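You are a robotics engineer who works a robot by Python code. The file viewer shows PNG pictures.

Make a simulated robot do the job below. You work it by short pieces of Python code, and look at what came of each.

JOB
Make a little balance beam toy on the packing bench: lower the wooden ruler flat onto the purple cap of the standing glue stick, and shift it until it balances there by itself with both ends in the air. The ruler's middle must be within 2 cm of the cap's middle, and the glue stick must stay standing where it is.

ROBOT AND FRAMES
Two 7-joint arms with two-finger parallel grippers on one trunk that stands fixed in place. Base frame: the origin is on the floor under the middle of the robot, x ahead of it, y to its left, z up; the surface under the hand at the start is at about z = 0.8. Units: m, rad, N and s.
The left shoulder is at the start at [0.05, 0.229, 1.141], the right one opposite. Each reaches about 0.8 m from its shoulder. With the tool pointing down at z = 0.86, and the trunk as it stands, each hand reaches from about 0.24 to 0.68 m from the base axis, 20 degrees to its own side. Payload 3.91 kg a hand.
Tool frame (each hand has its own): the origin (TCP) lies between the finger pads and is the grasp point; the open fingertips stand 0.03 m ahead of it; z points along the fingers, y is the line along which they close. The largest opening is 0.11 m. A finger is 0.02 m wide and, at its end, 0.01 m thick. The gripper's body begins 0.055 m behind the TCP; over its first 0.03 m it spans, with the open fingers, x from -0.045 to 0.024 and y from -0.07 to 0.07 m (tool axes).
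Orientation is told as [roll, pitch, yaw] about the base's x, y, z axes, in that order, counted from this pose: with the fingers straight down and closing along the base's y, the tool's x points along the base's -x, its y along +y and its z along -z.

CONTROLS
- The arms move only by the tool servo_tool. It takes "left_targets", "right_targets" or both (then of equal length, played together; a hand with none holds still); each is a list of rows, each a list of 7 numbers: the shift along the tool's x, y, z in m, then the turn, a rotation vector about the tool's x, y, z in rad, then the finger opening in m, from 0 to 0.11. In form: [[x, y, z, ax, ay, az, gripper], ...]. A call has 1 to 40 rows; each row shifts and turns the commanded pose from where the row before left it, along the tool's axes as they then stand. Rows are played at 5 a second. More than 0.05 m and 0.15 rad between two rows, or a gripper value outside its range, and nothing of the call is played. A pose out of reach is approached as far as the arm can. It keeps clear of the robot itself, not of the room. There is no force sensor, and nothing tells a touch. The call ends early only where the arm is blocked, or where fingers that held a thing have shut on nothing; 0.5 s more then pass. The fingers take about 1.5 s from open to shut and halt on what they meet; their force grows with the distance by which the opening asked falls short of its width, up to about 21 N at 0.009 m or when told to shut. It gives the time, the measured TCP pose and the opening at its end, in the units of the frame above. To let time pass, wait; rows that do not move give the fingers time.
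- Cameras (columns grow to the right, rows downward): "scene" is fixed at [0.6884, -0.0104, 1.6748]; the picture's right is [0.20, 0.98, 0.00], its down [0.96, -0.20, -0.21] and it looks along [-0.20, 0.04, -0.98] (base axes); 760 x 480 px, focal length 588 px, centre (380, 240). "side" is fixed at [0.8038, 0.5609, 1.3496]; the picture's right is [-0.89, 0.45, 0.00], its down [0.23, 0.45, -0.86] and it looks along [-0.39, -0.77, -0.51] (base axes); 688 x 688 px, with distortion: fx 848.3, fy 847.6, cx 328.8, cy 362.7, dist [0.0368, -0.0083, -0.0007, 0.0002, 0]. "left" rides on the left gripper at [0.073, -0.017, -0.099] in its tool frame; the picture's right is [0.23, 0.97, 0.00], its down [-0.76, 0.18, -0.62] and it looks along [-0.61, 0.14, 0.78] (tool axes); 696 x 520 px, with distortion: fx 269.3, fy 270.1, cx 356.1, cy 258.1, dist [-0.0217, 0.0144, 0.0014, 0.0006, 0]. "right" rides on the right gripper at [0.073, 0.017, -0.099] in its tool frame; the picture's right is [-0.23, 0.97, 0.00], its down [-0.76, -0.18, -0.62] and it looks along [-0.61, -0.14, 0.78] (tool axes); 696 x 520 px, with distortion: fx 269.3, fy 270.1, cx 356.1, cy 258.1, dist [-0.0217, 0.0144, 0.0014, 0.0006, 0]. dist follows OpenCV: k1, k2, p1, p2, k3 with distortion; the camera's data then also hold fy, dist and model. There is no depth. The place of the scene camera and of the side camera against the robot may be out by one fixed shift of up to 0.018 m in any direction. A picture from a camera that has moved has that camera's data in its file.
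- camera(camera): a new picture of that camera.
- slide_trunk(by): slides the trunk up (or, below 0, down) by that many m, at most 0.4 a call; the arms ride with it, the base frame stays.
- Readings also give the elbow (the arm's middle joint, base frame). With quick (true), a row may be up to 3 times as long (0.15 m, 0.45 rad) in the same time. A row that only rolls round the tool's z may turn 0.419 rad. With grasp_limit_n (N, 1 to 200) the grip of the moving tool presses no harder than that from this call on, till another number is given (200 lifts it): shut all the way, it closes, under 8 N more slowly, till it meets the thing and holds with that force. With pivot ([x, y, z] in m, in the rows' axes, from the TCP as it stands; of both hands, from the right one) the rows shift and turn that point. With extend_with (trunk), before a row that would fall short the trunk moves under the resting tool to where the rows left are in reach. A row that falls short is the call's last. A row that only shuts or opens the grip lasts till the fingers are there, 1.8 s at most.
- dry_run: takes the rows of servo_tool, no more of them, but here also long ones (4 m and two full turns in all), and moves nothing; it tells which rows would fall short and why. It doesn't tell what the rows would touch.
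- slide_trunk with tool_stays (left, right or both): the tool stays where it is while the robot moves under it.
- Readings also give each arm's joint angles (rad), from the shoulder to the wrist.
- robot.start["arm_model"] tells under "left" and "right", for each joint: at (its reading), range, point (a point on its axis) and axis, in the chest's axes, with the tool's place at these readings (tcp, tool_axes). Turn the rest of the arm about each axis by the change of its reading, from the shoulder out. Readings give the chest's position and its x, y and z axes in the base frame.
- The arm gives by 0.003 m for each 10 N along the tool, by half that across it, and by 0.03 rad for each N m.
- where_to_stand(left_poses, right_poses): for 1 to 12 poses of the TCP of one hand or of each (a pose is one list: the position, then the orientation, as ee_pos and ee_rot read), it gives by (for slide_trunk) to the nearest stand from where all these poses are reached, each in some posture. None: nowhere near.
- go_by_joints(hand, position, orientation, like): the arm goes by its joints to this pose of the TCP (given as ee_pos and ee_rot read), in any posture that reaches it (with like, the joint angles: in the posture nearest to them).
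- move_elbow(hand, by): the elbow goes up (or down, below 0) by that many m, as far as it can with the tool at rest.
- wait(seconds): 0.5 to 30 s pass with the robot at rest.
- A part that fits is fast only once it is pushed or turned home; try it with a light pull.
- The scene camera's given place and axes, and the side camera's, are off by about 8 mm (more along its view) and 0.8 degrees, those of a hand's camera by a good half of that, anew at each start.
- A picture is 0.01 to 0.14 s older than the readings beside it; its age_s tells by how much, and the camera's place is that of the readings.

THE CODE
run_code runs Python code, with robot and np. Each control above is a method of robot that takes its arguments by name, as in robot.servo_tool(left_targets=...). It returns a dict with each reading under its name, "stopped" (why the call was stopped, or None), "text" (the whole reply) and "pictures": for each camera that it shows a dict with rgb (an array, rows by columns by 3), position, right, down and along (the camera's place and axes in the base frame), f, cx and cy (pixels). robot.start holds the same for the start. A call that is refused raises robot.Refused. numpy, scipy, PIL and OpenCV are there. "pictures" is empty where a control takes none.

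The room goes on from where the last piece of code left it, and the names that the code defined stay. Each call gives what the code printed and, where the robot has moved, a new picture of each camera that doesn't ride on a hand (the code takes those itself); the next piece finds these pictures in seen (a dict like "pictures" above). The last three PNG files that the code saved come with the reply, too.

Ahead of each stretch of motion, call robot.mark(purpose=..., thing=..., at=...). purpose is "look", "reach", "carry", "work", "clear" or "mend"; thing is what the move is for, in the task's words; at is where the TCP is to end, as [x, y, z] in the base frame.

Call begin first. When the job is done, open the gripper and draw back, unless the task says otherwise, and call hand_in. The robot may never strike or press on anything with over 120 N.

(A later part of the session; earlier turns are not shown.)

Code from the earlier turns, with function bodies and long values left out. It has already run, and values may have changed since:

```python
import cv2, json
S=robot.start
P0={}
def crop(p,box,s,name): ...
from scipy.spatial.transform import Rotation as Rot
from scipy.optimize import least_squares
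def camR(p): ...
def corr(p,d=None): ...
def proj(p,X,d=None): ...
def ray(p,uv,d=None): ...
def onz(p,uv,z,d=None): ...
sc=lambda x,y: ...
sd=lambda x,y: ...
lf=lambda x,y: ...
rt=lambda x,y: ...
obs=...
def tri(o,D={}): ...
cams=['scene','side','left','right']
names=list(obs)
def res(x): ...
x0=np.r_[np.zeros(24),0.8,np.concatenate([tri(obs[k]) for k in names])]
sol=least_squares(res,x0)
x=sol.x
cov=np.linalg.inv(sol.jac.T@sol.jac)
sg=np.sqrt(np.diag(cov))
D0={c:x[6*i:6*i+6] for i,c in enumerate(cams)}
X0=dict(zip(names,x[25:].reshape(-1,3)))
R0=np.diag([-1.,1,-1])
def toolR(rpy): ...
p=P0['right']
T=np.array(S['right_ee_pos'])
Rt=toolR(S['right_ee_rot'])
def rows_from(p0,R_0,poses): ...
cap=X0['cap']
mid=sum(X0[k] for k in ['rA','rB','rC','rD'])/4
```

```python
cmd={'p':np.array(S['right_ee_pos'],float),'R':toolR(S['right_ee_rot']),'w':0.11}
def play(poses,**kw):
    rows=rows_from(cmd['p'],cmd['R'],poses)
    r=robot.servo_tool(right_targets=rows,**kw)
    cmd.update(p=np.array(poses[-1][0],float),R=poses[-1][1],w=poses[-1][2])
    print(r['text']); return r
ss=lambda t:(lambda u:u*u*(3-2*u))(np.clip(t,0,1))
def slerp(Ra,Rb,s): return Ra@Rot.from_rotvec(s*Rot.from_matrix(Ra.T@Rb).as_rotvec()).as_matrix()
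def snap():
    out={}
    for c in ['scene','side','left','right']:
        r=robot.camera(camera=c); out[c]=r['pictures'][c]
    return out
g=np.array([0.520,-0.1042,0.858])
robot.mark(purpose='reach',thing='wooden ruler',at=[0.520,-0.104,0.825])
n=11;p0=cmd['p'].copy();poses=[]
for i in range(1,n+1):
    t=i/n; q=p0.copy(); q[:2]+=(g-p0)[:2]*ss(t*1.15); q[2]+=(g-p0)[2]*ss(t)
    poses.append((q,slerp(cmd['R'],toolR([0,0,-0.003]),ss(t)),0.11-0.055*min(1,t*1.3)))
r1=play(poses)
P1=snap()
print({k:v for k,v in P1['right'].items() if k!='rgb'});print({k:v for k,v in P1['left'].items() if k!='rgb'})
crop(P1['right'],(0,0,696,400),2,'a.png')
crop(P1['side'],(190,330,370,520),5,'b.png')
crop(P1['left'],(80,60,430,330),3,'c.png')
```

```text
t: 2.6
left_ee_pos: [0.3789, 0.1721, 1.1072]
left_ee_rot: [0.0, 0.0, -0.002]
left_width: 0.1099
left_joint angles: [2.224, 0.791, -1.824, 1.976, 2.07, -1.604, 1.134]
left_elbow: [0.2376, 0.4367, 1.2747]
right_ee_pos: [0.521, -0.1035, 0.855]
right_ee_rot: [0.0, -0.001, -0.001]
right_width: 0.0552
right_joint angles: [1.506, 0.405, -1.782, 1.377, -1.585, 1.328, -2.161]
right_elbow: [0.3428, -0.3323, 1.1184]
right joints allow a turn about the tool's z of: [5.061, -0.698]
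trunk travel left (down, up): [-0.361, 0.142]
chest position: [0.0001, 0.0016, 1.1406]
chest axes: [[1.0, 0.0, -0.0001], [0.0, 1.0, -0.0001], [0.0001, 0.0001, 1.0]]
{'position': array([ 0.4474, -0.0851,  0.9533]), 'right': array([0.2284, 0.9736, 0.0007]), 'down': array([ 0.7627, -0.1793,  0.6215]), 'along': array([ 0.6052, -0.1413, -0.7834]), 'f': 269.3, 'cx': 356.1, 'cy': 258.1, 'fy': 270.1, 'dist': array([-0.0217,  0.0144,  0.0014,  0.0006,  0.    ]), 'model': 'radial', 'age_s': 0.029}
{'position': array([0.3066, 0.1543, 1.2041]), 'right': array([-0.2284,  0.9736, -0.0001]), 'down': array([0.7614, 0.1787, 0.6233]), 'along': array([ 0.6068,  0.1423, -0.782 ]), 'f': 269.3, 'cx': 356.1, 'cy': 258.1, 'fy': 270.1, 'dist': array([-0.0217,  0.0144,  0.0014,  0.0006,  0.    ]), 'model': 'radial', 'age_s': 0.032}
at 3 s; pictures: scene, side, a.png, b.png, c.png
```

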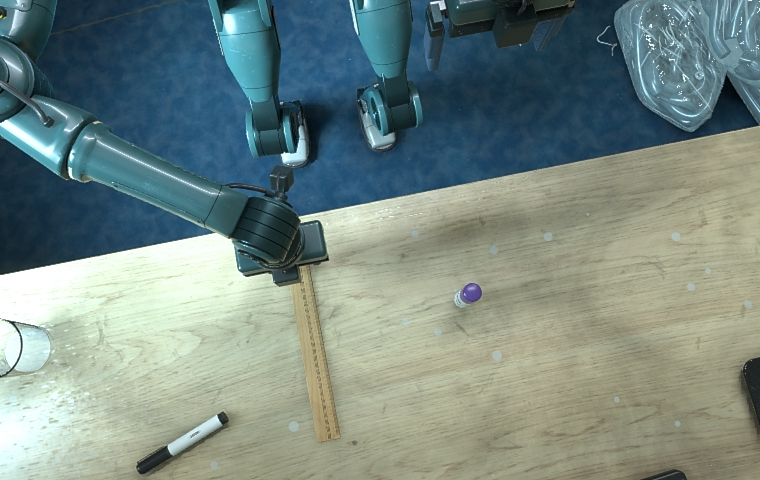

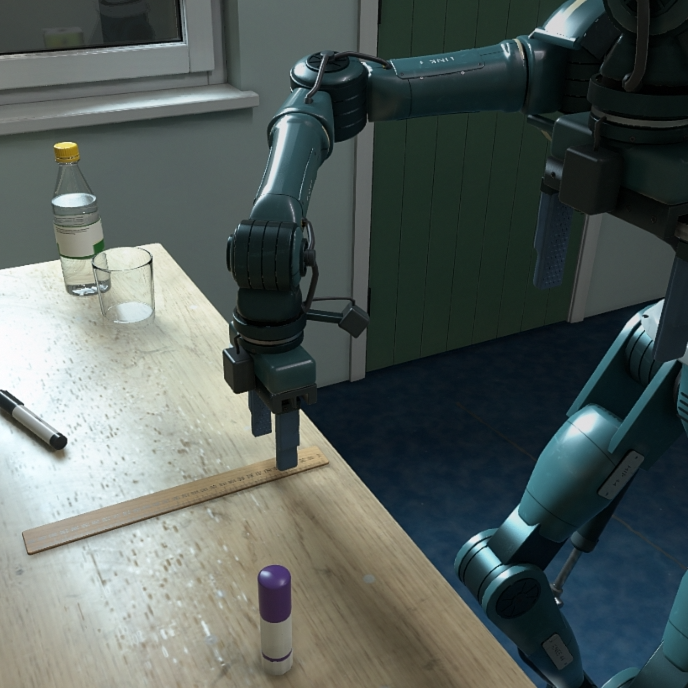

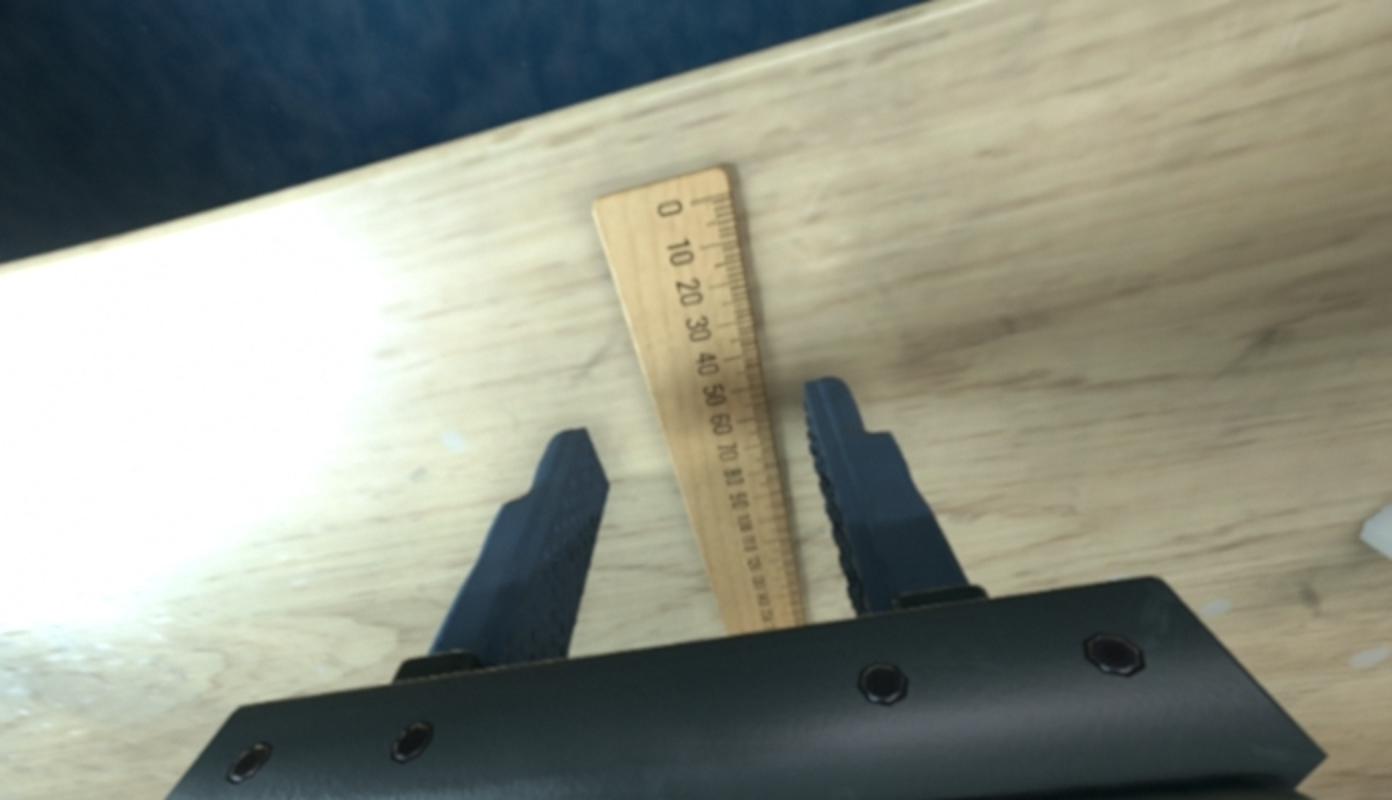

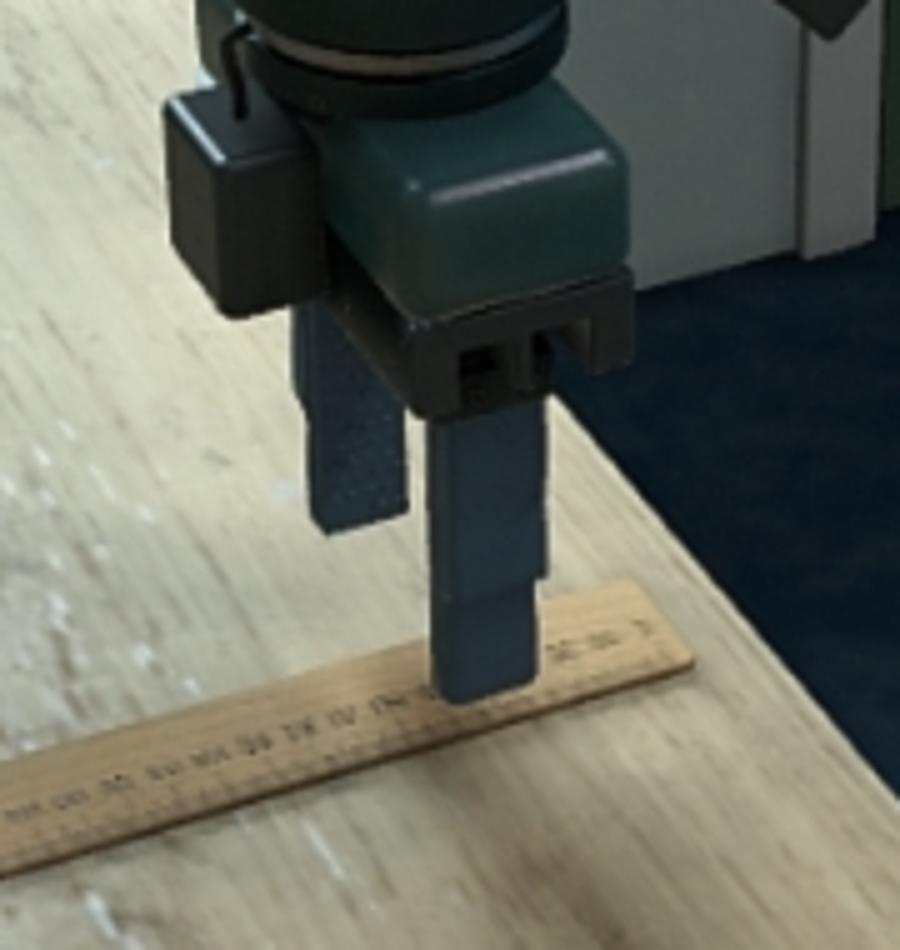

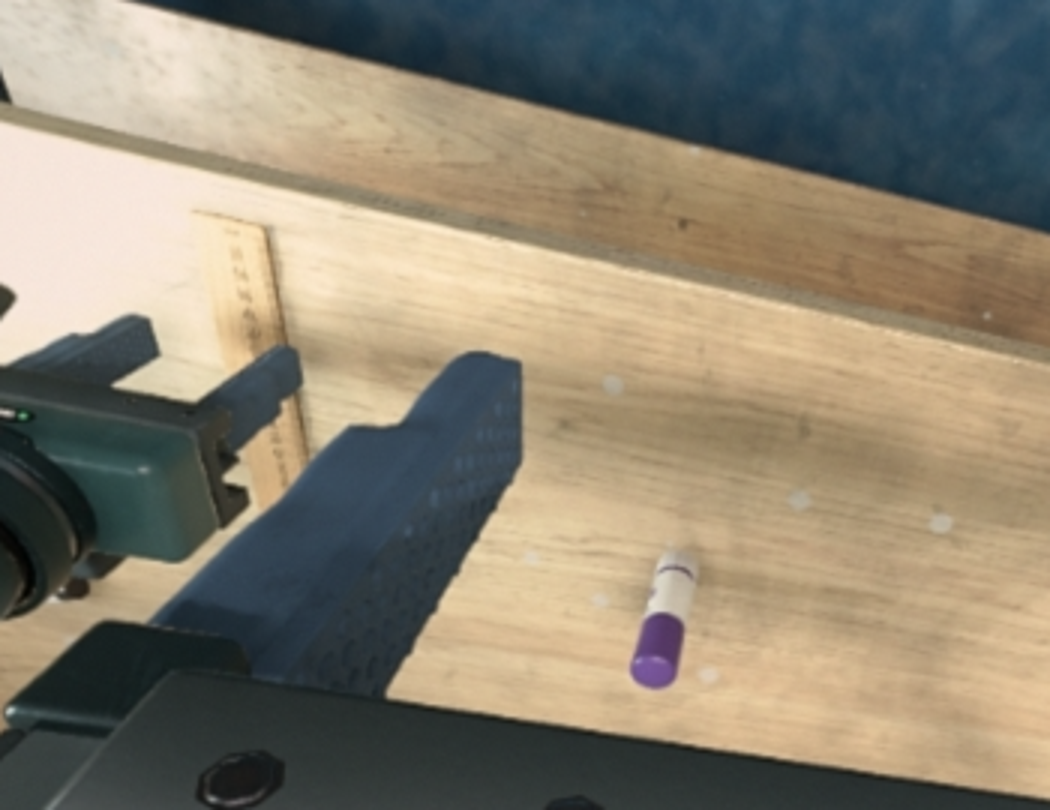

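```python
crop(P1['right'],(260,70,440,330),5,'a.png')
crop(P1['side'],(240,410,340,490),10,'b.png')
crop(P1['left'],(100,120,200,210),10,'c.png')
r=robot.camera(camera='right');print(r['text'])
print(r['pictures']['right']['position'])
```

```text
taken
[ 0.4474 -0.0851  0.9533]
at 3 s; pictures: a.png, b.png, c.png
```

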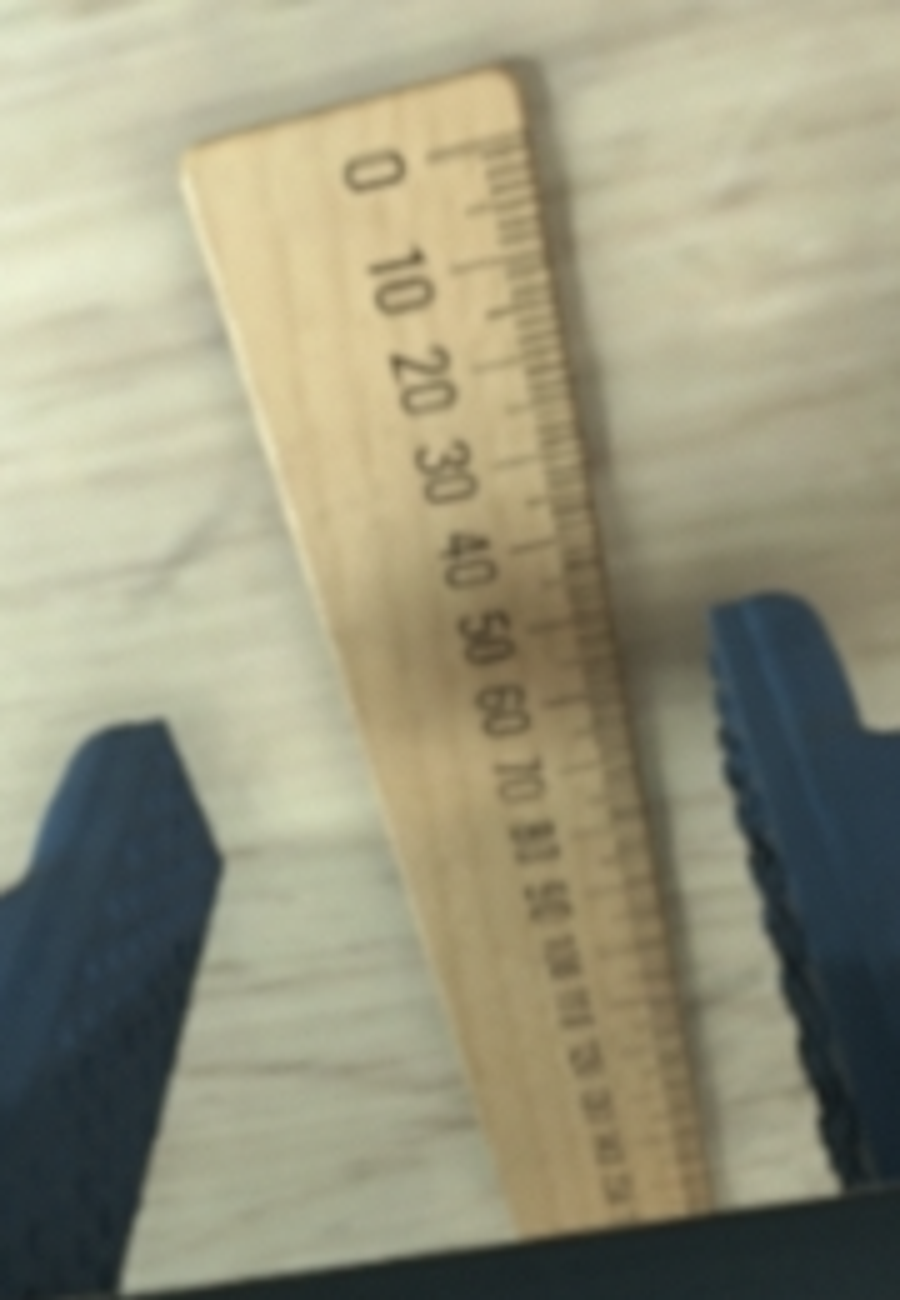

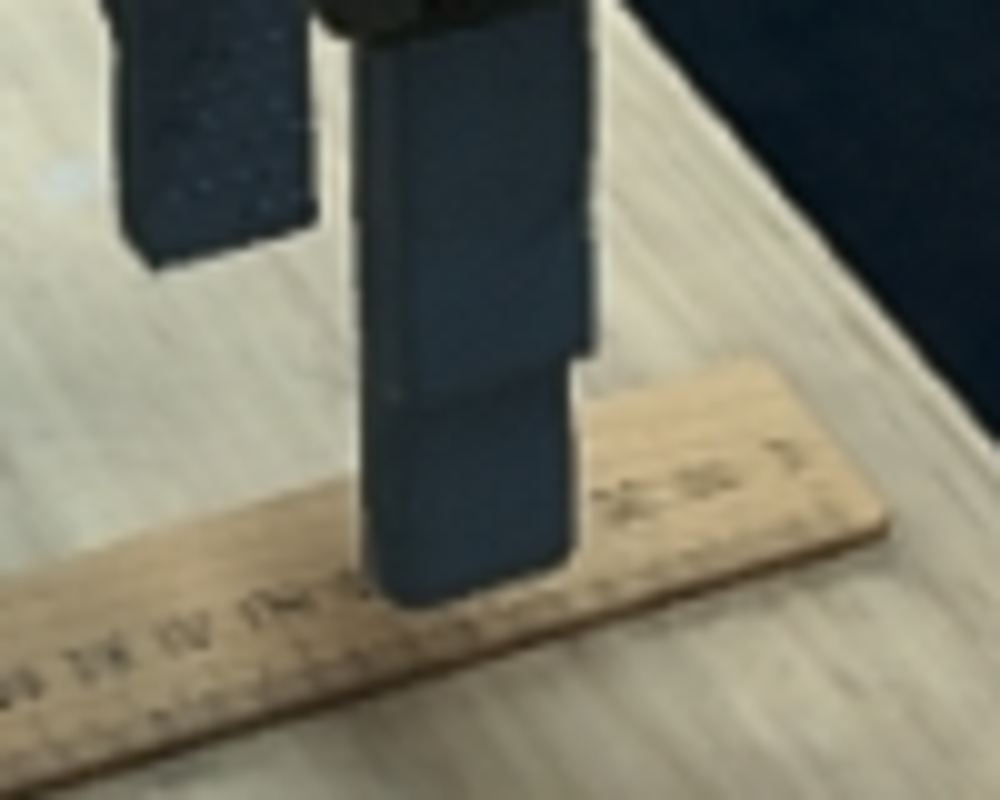

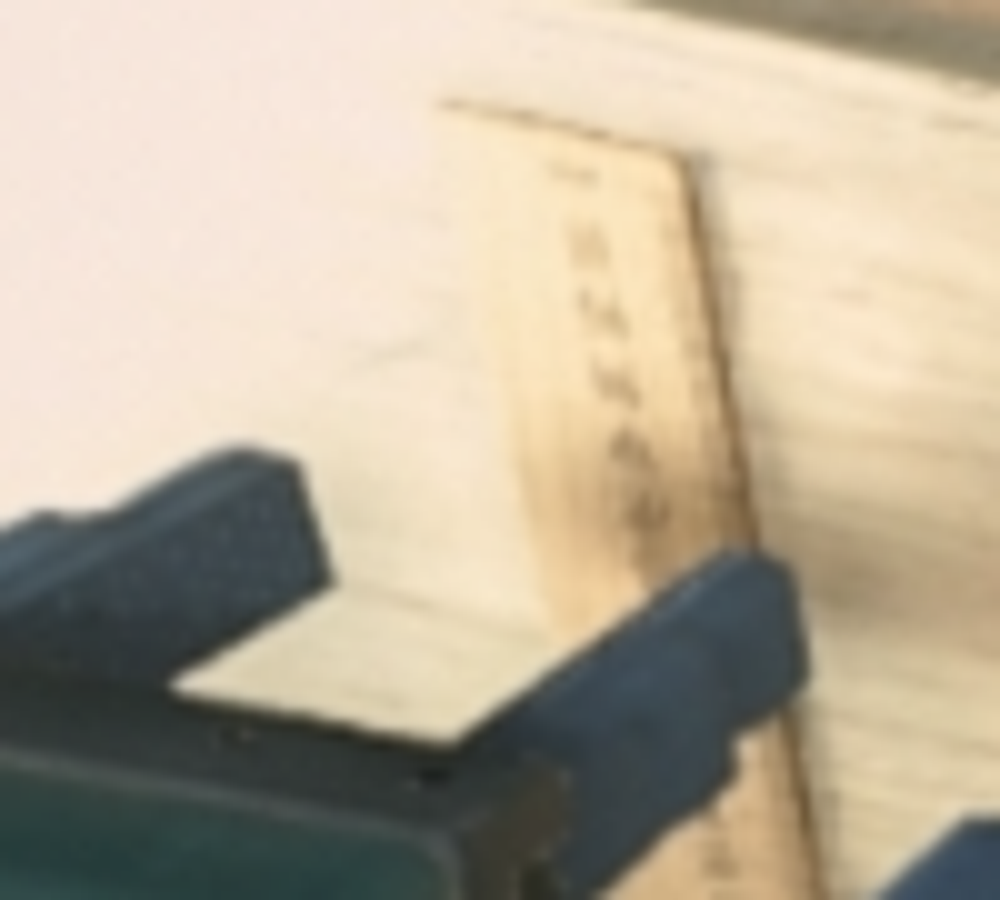

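```python
RC=camR({'right':np.array([-0.2284,0.9736,0]),'down':np.array([-0.7615,-0.1787,-0.6232]),'along':np.array([-0.6067,-0.1423,0.7821])}); CC=np.array([0.073,0.017,-0.099])
def handcam(T,R):
    p=dict(P0['right']); M=R@RC; p.update(position=T+R@CC,right=M[:,0],down=M[:,1],along=M[:,2]); return p
def stop_from(r,P):
    R=camR(P['right'])@RC.T; T=P['right']['position']-R@CC
    print('from camera',T,Rot.from_matrix(R@R0).as_euler('xyz'),'reading',r['right_ee_pos'],r['right_ee_rot'])
    return dict(T=(T+np.array(r['right_ee_pos']))/2,R=slerp(R,toolR(r['right_ee_rot']),.5),w=r['right_width'])
stops=[stop_from(S,P0),stop_from(r1,P1)]
O=[(k,c,0,uv,0.5 if k[0]=='r' else 0.3) for k,o in obs.items() for c,uv in o.items()]
a1=lambda x,y:(260+x/5,70+y/5); b1=lambda x,y:(240+x/10,410+y/10); c1=lambda x,y:(100+x/10,120+y/10)
O+=[('rA','right',1,a1(174,156),.6),('rB','right',1,a1(514,59),.6),('rA','side',1,b1(760,350),.4),('rB','side',1,b1(893,515),.4),('rA','left',1,c1(432,102),.4),('rB','left',1,c1(683,155),.4),
 ('d8','side',1,b1(68,182),.4),('d8','right',1,(453/2,440/2),.6),('d4','right',1,(1214/2,608/2),.6),('d5','right',1,(1370/2,657/2),1.0),
 (('f',1,-1),'right',1,a1(163,717),.5),(('f',-1,-1),'right',1,a1(224,861),.5),(('f',1,1),'right',1,a1(709,604),.5),
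 (('f',1,-1),'side',1,b1(320,222),.3),(('f',-1,-1),'side',1,b1(153,272),.3),
 (('f',1,-1),'left',1,c1(299,460),.3),(('f',-1,-1),'left',1,c1(334,584),.3),
 (('f',-1,-1),'right',0,(259.7,251),.5),(('f',1,-1),'right',0,(244.7,223.8),.5),(('f',-1,1),'right',0,(458,214),.7),(('f',1,1),'right',0,(458.5,180.2),.5),
 (('f',-1,-1),'side',0,(272.8,145.9),.5),(('f',1,-1),'side',0,(291.1,143.7),.4),
 (('f',-1,-1),'scene',0,(50+392/5,60+617/5),1.0)]
ticks={0:(430,159),10:(452,270),20:(474,371),30:(494,465),40:(512,550),50:(530,630),60:(546,706),70:(562,773),80:(576,838),90:(589,897)}
O+=[(('t',m),'right',1,a1(*uv),.7) for m,uv in ticks.items()]
par={}
def addp(n,v,s=None,m=None):
    v=np.atleast_1d(np.array(v,float)); par[n]=[v,None if s is None else np.array(s,float),v.copy() if m is None else np.array(m,float)]
for c in cams: addp('D'+c,np.zeros(6),[.01]*6 if c in('scene','side') else [.003]*3+[.006]*3)
for i in range(2): addp('S%d'%i,np.zeros(6),[.0007]*3+[.002]*3)
addp('zt',0.795); addp('th',0.003,0.001); addp('rul',[0.6205,-0.1042,-0.003,0.3144,0.033]); addp('cap',X0['cap'])
addp('fin',[0.0105,0.002],[0.001,0.002]); addp('tick',[0.007,1.0,0.007],[.005,.03,.005])
for k in names:
    if k[0] in 'dk': addp(k,X0[k][:2])
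addp('d8',[0.52,-0.17])
def pose_of(v,i):
    s=stops[i]; d=v['S%d'%i]; return s['T']+d[:3],Rot.from_rotvec(d[3:]).as_matrix()@s['R']
def rul_local(v,k):
    L,W=v['rul'][3:]
    if k[0]=='t': return np.array([-L/2+v['tick'][0]+k[1]*.001*v['tick'][1],v['tick'][2],v['th'][0]])
    sx,sy={'A':(-1,-1),'B':(-1,1),'C':(1,1),'D':(1,-1)}[k[1]]
    return np.array([sx*L/2,sy*W/2,0 if k.endswith('b') else v['th'][0]])
def point(v,k,i):
    if k[0]=='f':
        T,R=pose_of(v,i); return T+R@np.array([k[1]*v['fin'][0],k[2]*(stops[i]['w']/2+v['fin'][1]),0.03])
    if k[0] in 'rt':
        q=rul_local(v,k)
        if stops[i].get('held'):
            T,R=pose_of(v,i); h=v[stops[i]['held']]
            return T+R@R0@(h[:3]+Rot.from_euler('xyz',h[3:]).apply(q))
        return np.r_[v['rul'][:2],v['zt']]+Rot.from_euler('z',v['rul'][2]).apply(q)
    if k=='cap': return v['cap']
    return np.r_[v[k],v['zt']]
extra=[]
def fit(show=True):
    ks=list(par); idx=np.cumsum([0]+[len(par[k][0]) for k in ks])
    un=lambda x:{k:x[idx[j]:idx[j+1]] for j,k in enumerate(ks)}
    def camof(v,c,i): return handcam(*pose_of(v,i)) if c=='right' else P0[c]
    def rs(x):
        v=un(x); r=[(proj(camof(v,c,i),point(v,k,i),v['D'+c])[0]-uv)/s for k,c,i,uv,s in O]
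        r+=[np.atleast_1d((v[k]-par[k][2])/par[k][1]) for k in ks if par[k][1] is not None]
        r+=[np.atleast_1d(f(v)) for f in extra]
        return np.concatenate(r)
    sol=least_squares(rs,np.concatenate([par[k][0] for k in ks]),loss='soft_l1',f_scale=2,x_scale='jac')
    v=un(sol.x); cov=np.linalg.inv(sol.jac.T@sol.jac); sg=un(np.sqrt(np.diag(cov)))
    for k in ks:
        par[k][0]=v[k].copy()
        if show and k[0] not in 'dk': print(k,v[k],'+-',sg[k])
    print('cost',sol.cost,len(O))
    for k,c,i,uv,s in O:
        e=proj(camof(v,c,i),point(v,k,i),v['D'+c])[0]-uv
        if np.abs(e).max()>2*s: print('  big',k,c,i,e)
    return v
V=fit(); print(pose_of(V,1)[0], 'tip above bench',pose_of(V,1)[0][2]-.03-V['zt'])
```

```text
from camera [ 0.451  -0.1633  1.1359] [ 0.0007  0.0002 -0.0013] reading [0.4521, -0.1626, 1.1368] [0.0, -0.001, -0.001]
from camera [ 0.5202 -0.102   0.8541] [0.0012 0.0019 0.0001] reading [0.521, -0.1035, 0.855] [0.0, -0.001, -0.001]
Dscene [-0.0005 -0.0068  0.0074 -0.007   0.0006 -0.0003] +- [0.0033 0.0029 0.0028 0.0033 0.0039 0.0035]
Dside [ 0.009  -0.0071  0.004   0.0003  0.     -0.0079] +- [0.0031 0.0025 0.0033 0.0027 0.0035 0.0021]
Dleft [-0.003   0.0024 -0.0003  0.0056 -0.0018  0.0013] +- [0.002  0.0018 0.0015 0.0034 0.0036 0.0031]
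Dright [ 0.004  -0.0011  0.0069  0.0017 -0.0019 -0.01  ] +- [0.0006 0.0005 0.0007 0.0035 0.004  0.0024]
S0 [ 0.0004 -0.0003  0.0012  0.0072 -0.0053  0.0074] +- [0.0006 0.0006 0.0009 0.0038 0.0034 0.0039]
S1 [-0.0005  0.0004 -0.0014 -0.0827  0.0083 -0.0186] +- [0.0006 0.0006 0.0011 0.0086 0.0061 0.0064]
zt [0.8009] +- [0.0013]
th [0.0028] +- [0.0005]
rul [ 0.6187 -0.1014  0.0029  0.3093  0.0325] +- [0.0008 0.0008 0.0038 0.0012 0.0004]
cap [0.6184 0.1284 0.8952] +- [0.0013 0.0013 0.0012]
fin [0.0094 0.0005] +- [0.0001 0.0002]
tick [0.0057 0.9656 0.0052] +- [0.0003 0.007  0.0004]
cost 351.8771341745785 75
  big rA left 0 [-1.7002 -0.1126]
  big rB right 0 [-1.0672 -0.3815]
  big rA right 1 [ 1.9203 -0.327 ]
  big d8 side 1 [-0.3757 -2.1303]
  big d4 right 1 [-22.5367   0.1311]
  big d5 right 1 [-41.9587  -7.1672]
  big ('f', 1, -1) side 1 [-0.3002  0.6252]
  big ('f', -1, -1) side 0 [ 1.0841 -0.1849]
  big ('t', 0) right 1 [-2.379   0.4574]
  big ('t', 10) right 1 [-1.4309  0.1804]
  big ('t', 90) right 1 [1.6785 0.0289]
[ 0.5202 -0.1023  0.8531] tip above bench [0.0222]
at 3 s; pictures: none, as the robot has not moved
```

```python
O=[o for o in O if not(o[0] in('d4','d5') and o[1]=='right' and o[2]==1)]
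for k in ['S0','S1']: par[k][0][:]=0
V=fit(); print(pose_of(V,1)[0], 'tip above bench',pose_of(V,1)[0][2]-.03-V['zt'])
for k in ['d1','d4','d5','d6','d8']: print(k,2*proj(handcam(*pose_of(V,1)),point(V,k,1),V['Dright']))
```

```text
Dscene [-0.0011 -0.0059  0.0031 -0.007   0.0036  0.002 ] +- [0.0032 0.0028 0.0023 0.0033 0.0037 0.0027]
Dside [ 0.0063 -0.0063 -0.0027 -0.0011  0.0037 -0.0071] +- [0.0025 0.0021 0.0025 0.0023 0.0028 0.0017]
Dleft [-0.0007  0.0025 -0.0005  0.0048 -0.0011  0.0024] +- [0.0017 0.0017 0.0013 0.0032 0.0033 0.0025]
Dright [ 0.0024 -0.0012  0.0046 -0.003   0.0083 -0.0078] +- [0.0004 0.0004 0.0006 0.0023 0.0028 0.002 ]
S0 [ 0.0004 -0.0001  0.0001  0.0003 -0.0001  0.0009] +- [0.0006 0.0006 0.0006 0.0019 0.0019 0.0018]
S1 [-0.0004  0.0001 -0.0002 -0.0001 -0.0001 -0.0008] +- [0.0006 0.0006 0.0007 0.002  0.002  0.0018]
zt [0.7981] +- [0.0009]
th [0.0033] +- [0.0004]
rul [ 0.62   -0.1002 -0.0002  0.3116  0.033 ] +- [0.0008 0.0007 0.0029 0.0009 0.0003]
cap [0.6204 0.1307 0.8935] +- [0.001  0.001  0.0008]
fin [0.0095 0.0011] +- [0.0001 0.0002]
tick [0.0058 1.0108 0.007 ] +- [0.0003 0.0066 0.0003]
cost 32.866044877664045 73
  big rA left 0 [-1.5888 -0.3555]
  big ('f', -1, -1) side 0 [1.0124 0.0442]
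[ 0.5202 -0.1026  0.8544] tip above bench [0.0263]
d1 [[1442.5257  191.5836]]
d4 [[1115.4664  580.291 ]]
d5 [[1213.9302  605.2011]]
d6 [[1368.201   654.8751]]
d8 [[452.7771 440.3175]]
at 3 s; pictures: none, as the robot has not moved
```

```python
O+=[('d5','right',1,(1214/2,608/2),.8),('d6','right',1,(1370/2,657/2),1.0)]
V=fit(False); T1=pose_of(V,1)[0]; h=T1[2]-.03-V['zt'][0]; print(h,V['rul'],T1)
dy=V['rul'][1]-0.1*V['rul'][2]-T1[1]
p0=cmd['p'].copy(); g=p0+[0,dy,-(h-0.0003)]
robot.mark(purpose='reach',thing='wooden ruler',at=[0.520,-0.100,0.828])
poses=[(p0+(g-p0)*np.array([s2,s2,s]),cmd['R'],w) for s,s2,w in [(.3,.6,.051),(.7,1,.047),(.92,1,.044),(1,1,.044)]]
r2=play(poses)
P2=snap(); stops.append(stop_from(r2,P2))
crop(P2['right'],(260,90,440,330),5,'a.png')
crop(P2['side'],(240,420,340,500),10,'b.png')
crop(P2['left'],(100,120,200,210),10,'c.png')
```

```text
cost 33.639221604585224 75
  big rA left 0 [-1.6137 -0.3709]
0.02623336833784984 [ 0.6199 -0.1003 -0.0006  0.3116  0.033 ] [ 0.5201 -0.1027  0.8543]
t: 3.8
left_ee_pos: [0.3789, 0.1721, 1.1072]
left_ee_rot: [0.0, 0.0, -0.002]
left_width: 0.1099
left_joint angles: [2.224, 0.791, -1.824, 1.976, 2.07, -1.604, 1.134]
left_elbow: [0.2376, 0.4367, 1.2747]
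right_ee_pos: [0.5205, -0.0992, 0.8304]
right_ee_rot: [0.0, -0.001, 0.001]
right_width: 0.0436
right_joint angles: [1.463, 0.382, -1.796, 1.339, -1.609, 1.29, -2.168]
right_elbow: [0.3418, -0.3287, 1.1041]
right joints allow a turn about the tool's z of: [5.061, -0.698]
trunk travel left (down, up): [-0.361, 0.142]
chest position: [-0.0, 0.0016, 1.1406]
chest axes: [[1.0, 0.0, 0.0], [0.0, 1.0, 0.0], [0.0, 0.0, 1.0]]
from camera [ 0.5201 -0.1009  0.829 ] [-0.0015  0.0016 -0.0005] reading [0.5205, -0.0992, 0.8304] [0.0, -0.001, 0.001]
at 4 s; pictures: scene, side, a.png, b.png, c.png
```

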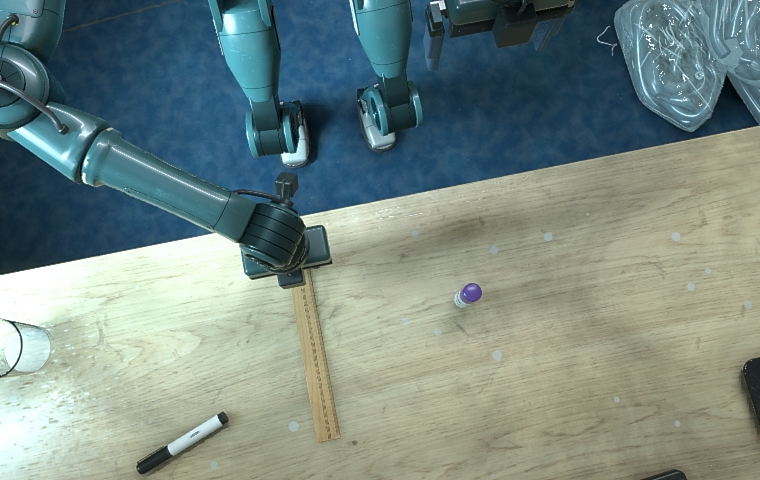

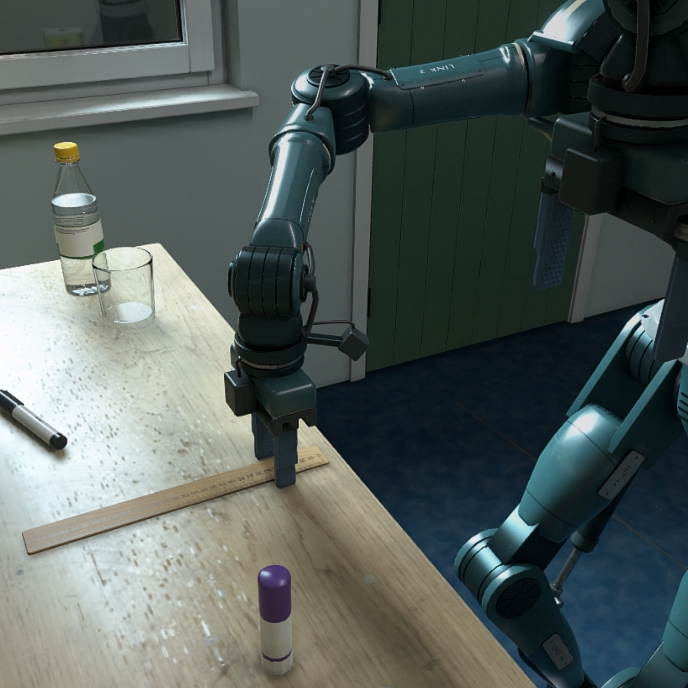

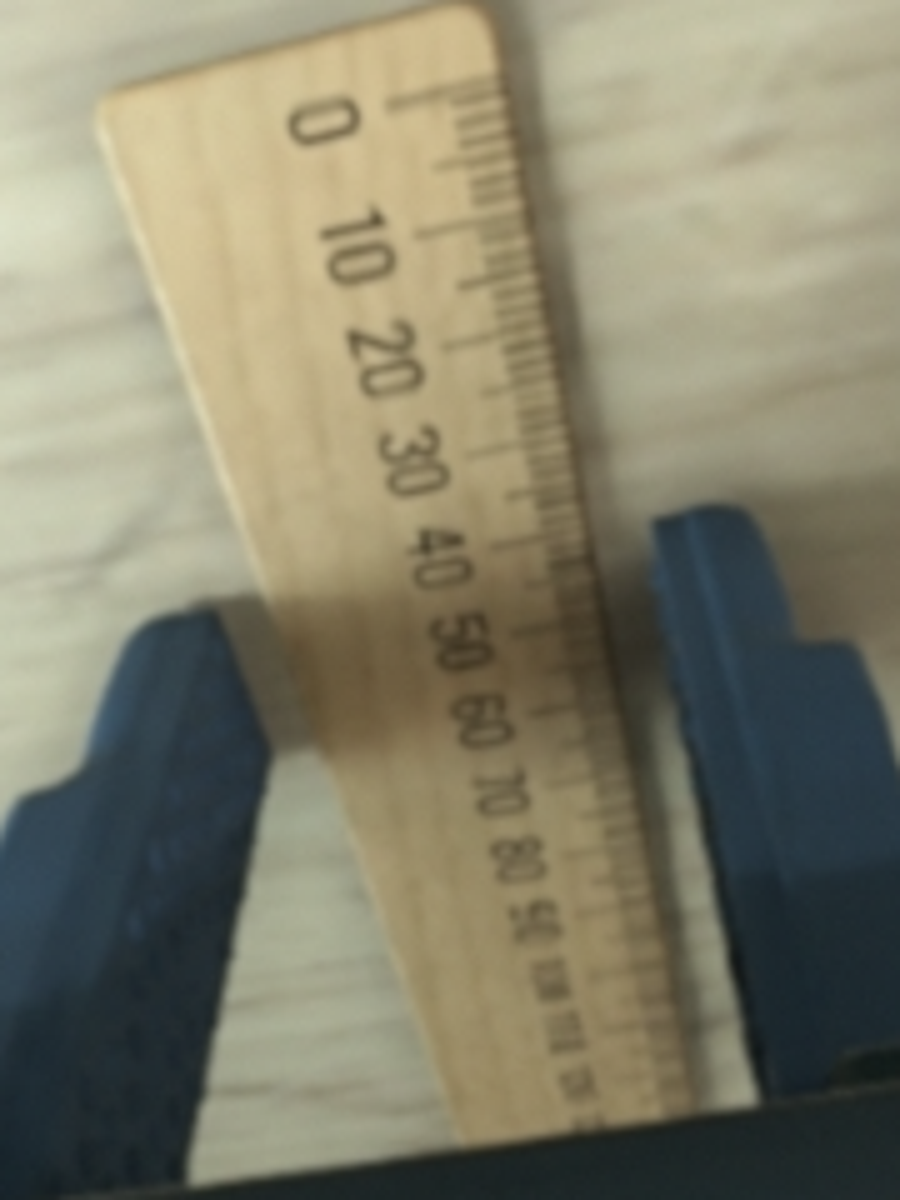

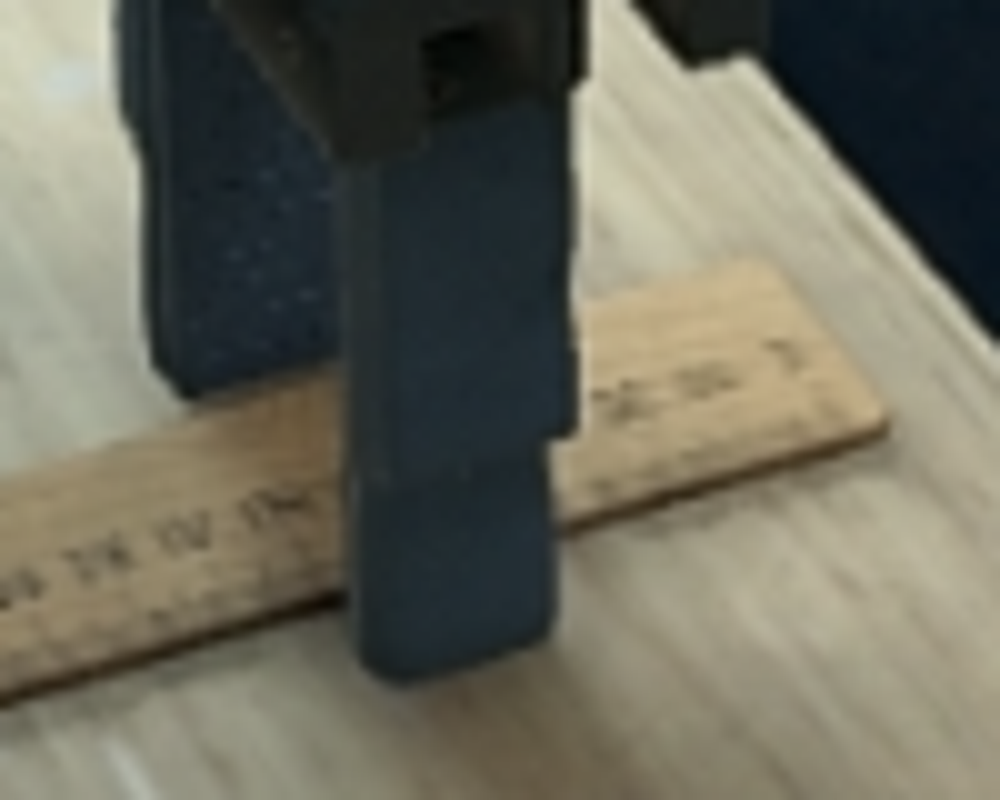

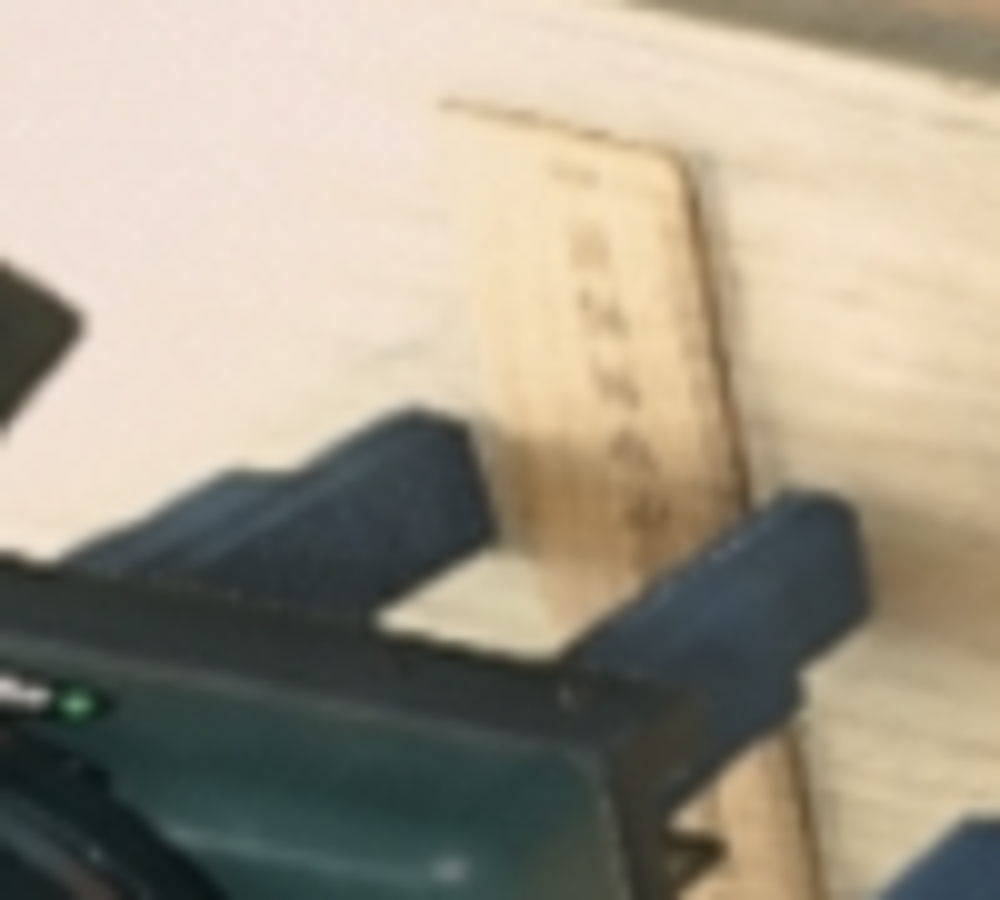

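```python
a2=lambda x,y:(260+x/5,90+y/5); b2=lambda x,y:(240+x/10,420+y/10)
addp('S2',np.zeros(6),[.0007]*3+[.002]*3)
ticks={0:(387,106),10:(416,237),20:(443,352),30:(468,458),40:(491,552),50:(512,638),60:(532,716),70:(549,787),80:(565,853),90:(581,913)}
O+=[(('t',m),'right',2,a2(*uv),.6) for m,uv in ticks.items()]
O+=[('rA','right',2,a2(87,101),.6),('rB','right',2,a2(487,-8),.8),
 (('f',1,-1),'right',2,a2(217,608),.5),(('f',-1,-1),'right',2,a2(274,752),.5),(('f',1,1),'right',2,a2(651,519),.5),
 (('f',-1,-1),'side',2,b2(186,401),.3),(('f',1,-1),'left',2,c1(468,424),.3),(('f',-1,-1),'left',2,c1(499,540),.3)]
V=fit(); print(pose_of(V,2)[0], 'tip above bench',pose_of(V,2)[0][2]-.03-V['zt'], pose_of(V,2)[0]-pose_of(V,1)[0])
```

```text
Dscene [-0.0012 -0.0059  0.0036 -0.0069  0.0036  0.0023] +- [0.0032 0.0028 0.0021 0.0032 0.0036 0.0025]
Dside [ 0.0061 -0.0062 -0.0022 -0.0009  0.0041 -0.0072] +- [0.0023 0.0021 0.0022 0.0022 0.0026 0.0016]
Dleft [-0.0013  0.0025 -0.0005  0.005  -0.0002  0.0036] +- [0.0017 0.0017 0.0013 0.0032 0.0032 0.0023]
Dright [ 0.0024 -0.0013  0.005  -0.0029  0.0077 -0.008 ] +- [0.0004 0.0003 0.0005 0.0022 0.0024 0.0018]
S0 [ 0.0003 -0.0001  0.0001  0.0009  0.      0.001 ] +- [0.0006 0.0006 0.0006 0.0017 0.0018 0.0015]
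S1 [-0.0007  0.0001 -0.0002 -0.0008  0.0006 -0.0001] +- [0.0005 0.0005 0.0005 0.0018 0.0019 0.0015]
zt [0.7981] +- [0.0007]
th [0.0033] +- [0.0004]
rul [ 0.6196 -0.1002  0.      0.3115  0.0331] +- [0.0006 0.0006 0.0026 0.0008 0.0003]
cap [0.6202 0.1304 0.8935] +- [0.0009 0.0009 0.0007]
fin [0.0095 0.001 ] +- [0.0001 0.0002]
tick [0.006 1.007 0.007] +- [0.0002 0.0051 0.0002]
S2 [ 0.0003 -0.     -0.0001 -0.0001 -0.0007 -0.0007] +- [0.0005 0.0005 0.0005 0.002  0.002  0.0017]
cost 42.598528822479345 93
  big rA left 0 [-1.8341 -0.3308]
  big ('f', -1, -1) side 0 [1.1242 0.0158]
[ 0.5206 -0.1     0.8296] tip above bench [0.0015] [ 0.0007  0.0026 -0.0248]
at 4 s; pictures: none, as the robot has not moved
```

```python
robot.mark(purpose='reach',thing='wooden ruler',at=[0.520,-0.100,0.828])
p0=cmd['p'].copy(); g=p0+[0,0,-0.0012]
r3=play([(g,cmd['R'],0.039),(g,cmd['R'],0.018)])
P3=snap(); s3=stop_from(r3,P3)
crop(P3['right'],(260,80,440,330),5,'a.png')
crop(P3['side'],(240,420,340,500),10,'b.png')
crop(P3['left'],(100,120,200,210),10,'c.png')
```

```text
t: 4.5
left_ee_pos: [0.3787, 0.1721, 1.1072]
left_ee_rot: [0.0, 0.0, -0.002]
left_width: 0.1099
left_joint angles: [2.224, 0.791, -1.824, 1.976, 2.07, -1.604, 1.136]
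left_elbow: [0.2376, 0.4367, 1.2747]
right_ee_pos: [0.5215, -0.1012, 0.8305]
right_ee_rot: [0.0, -0.001, 0.001]
right_width: 0.0331
right_joint angles: [1.463, 0.386, -1.796, 1.342, -1.611, 1.288, -2.168]
right_elbow: [0.343, -0.3241, 1.1041]
right joints allow a turn about the tool's z of: [5.236, -0.698]
trunk travel left (down, up): [-0.361, 0.142]
chest position: [-0.0001, 0.0016, 1.1406]
chest axes: [[1.0, 0.0, 0.0002], [0.0, 1.0, 0.0], [-0.0002, 0.0, 1.0]]
from camera [ 0.5194 -0.1022  0.8293] [ 0.0015 -0.0009  0.    ] reading [0.5215, -0.1012, 0.8305] [0.0, -0.001, 0.001]
at 5 s; pictures: scene, side, a.png, b.png, c.png
```

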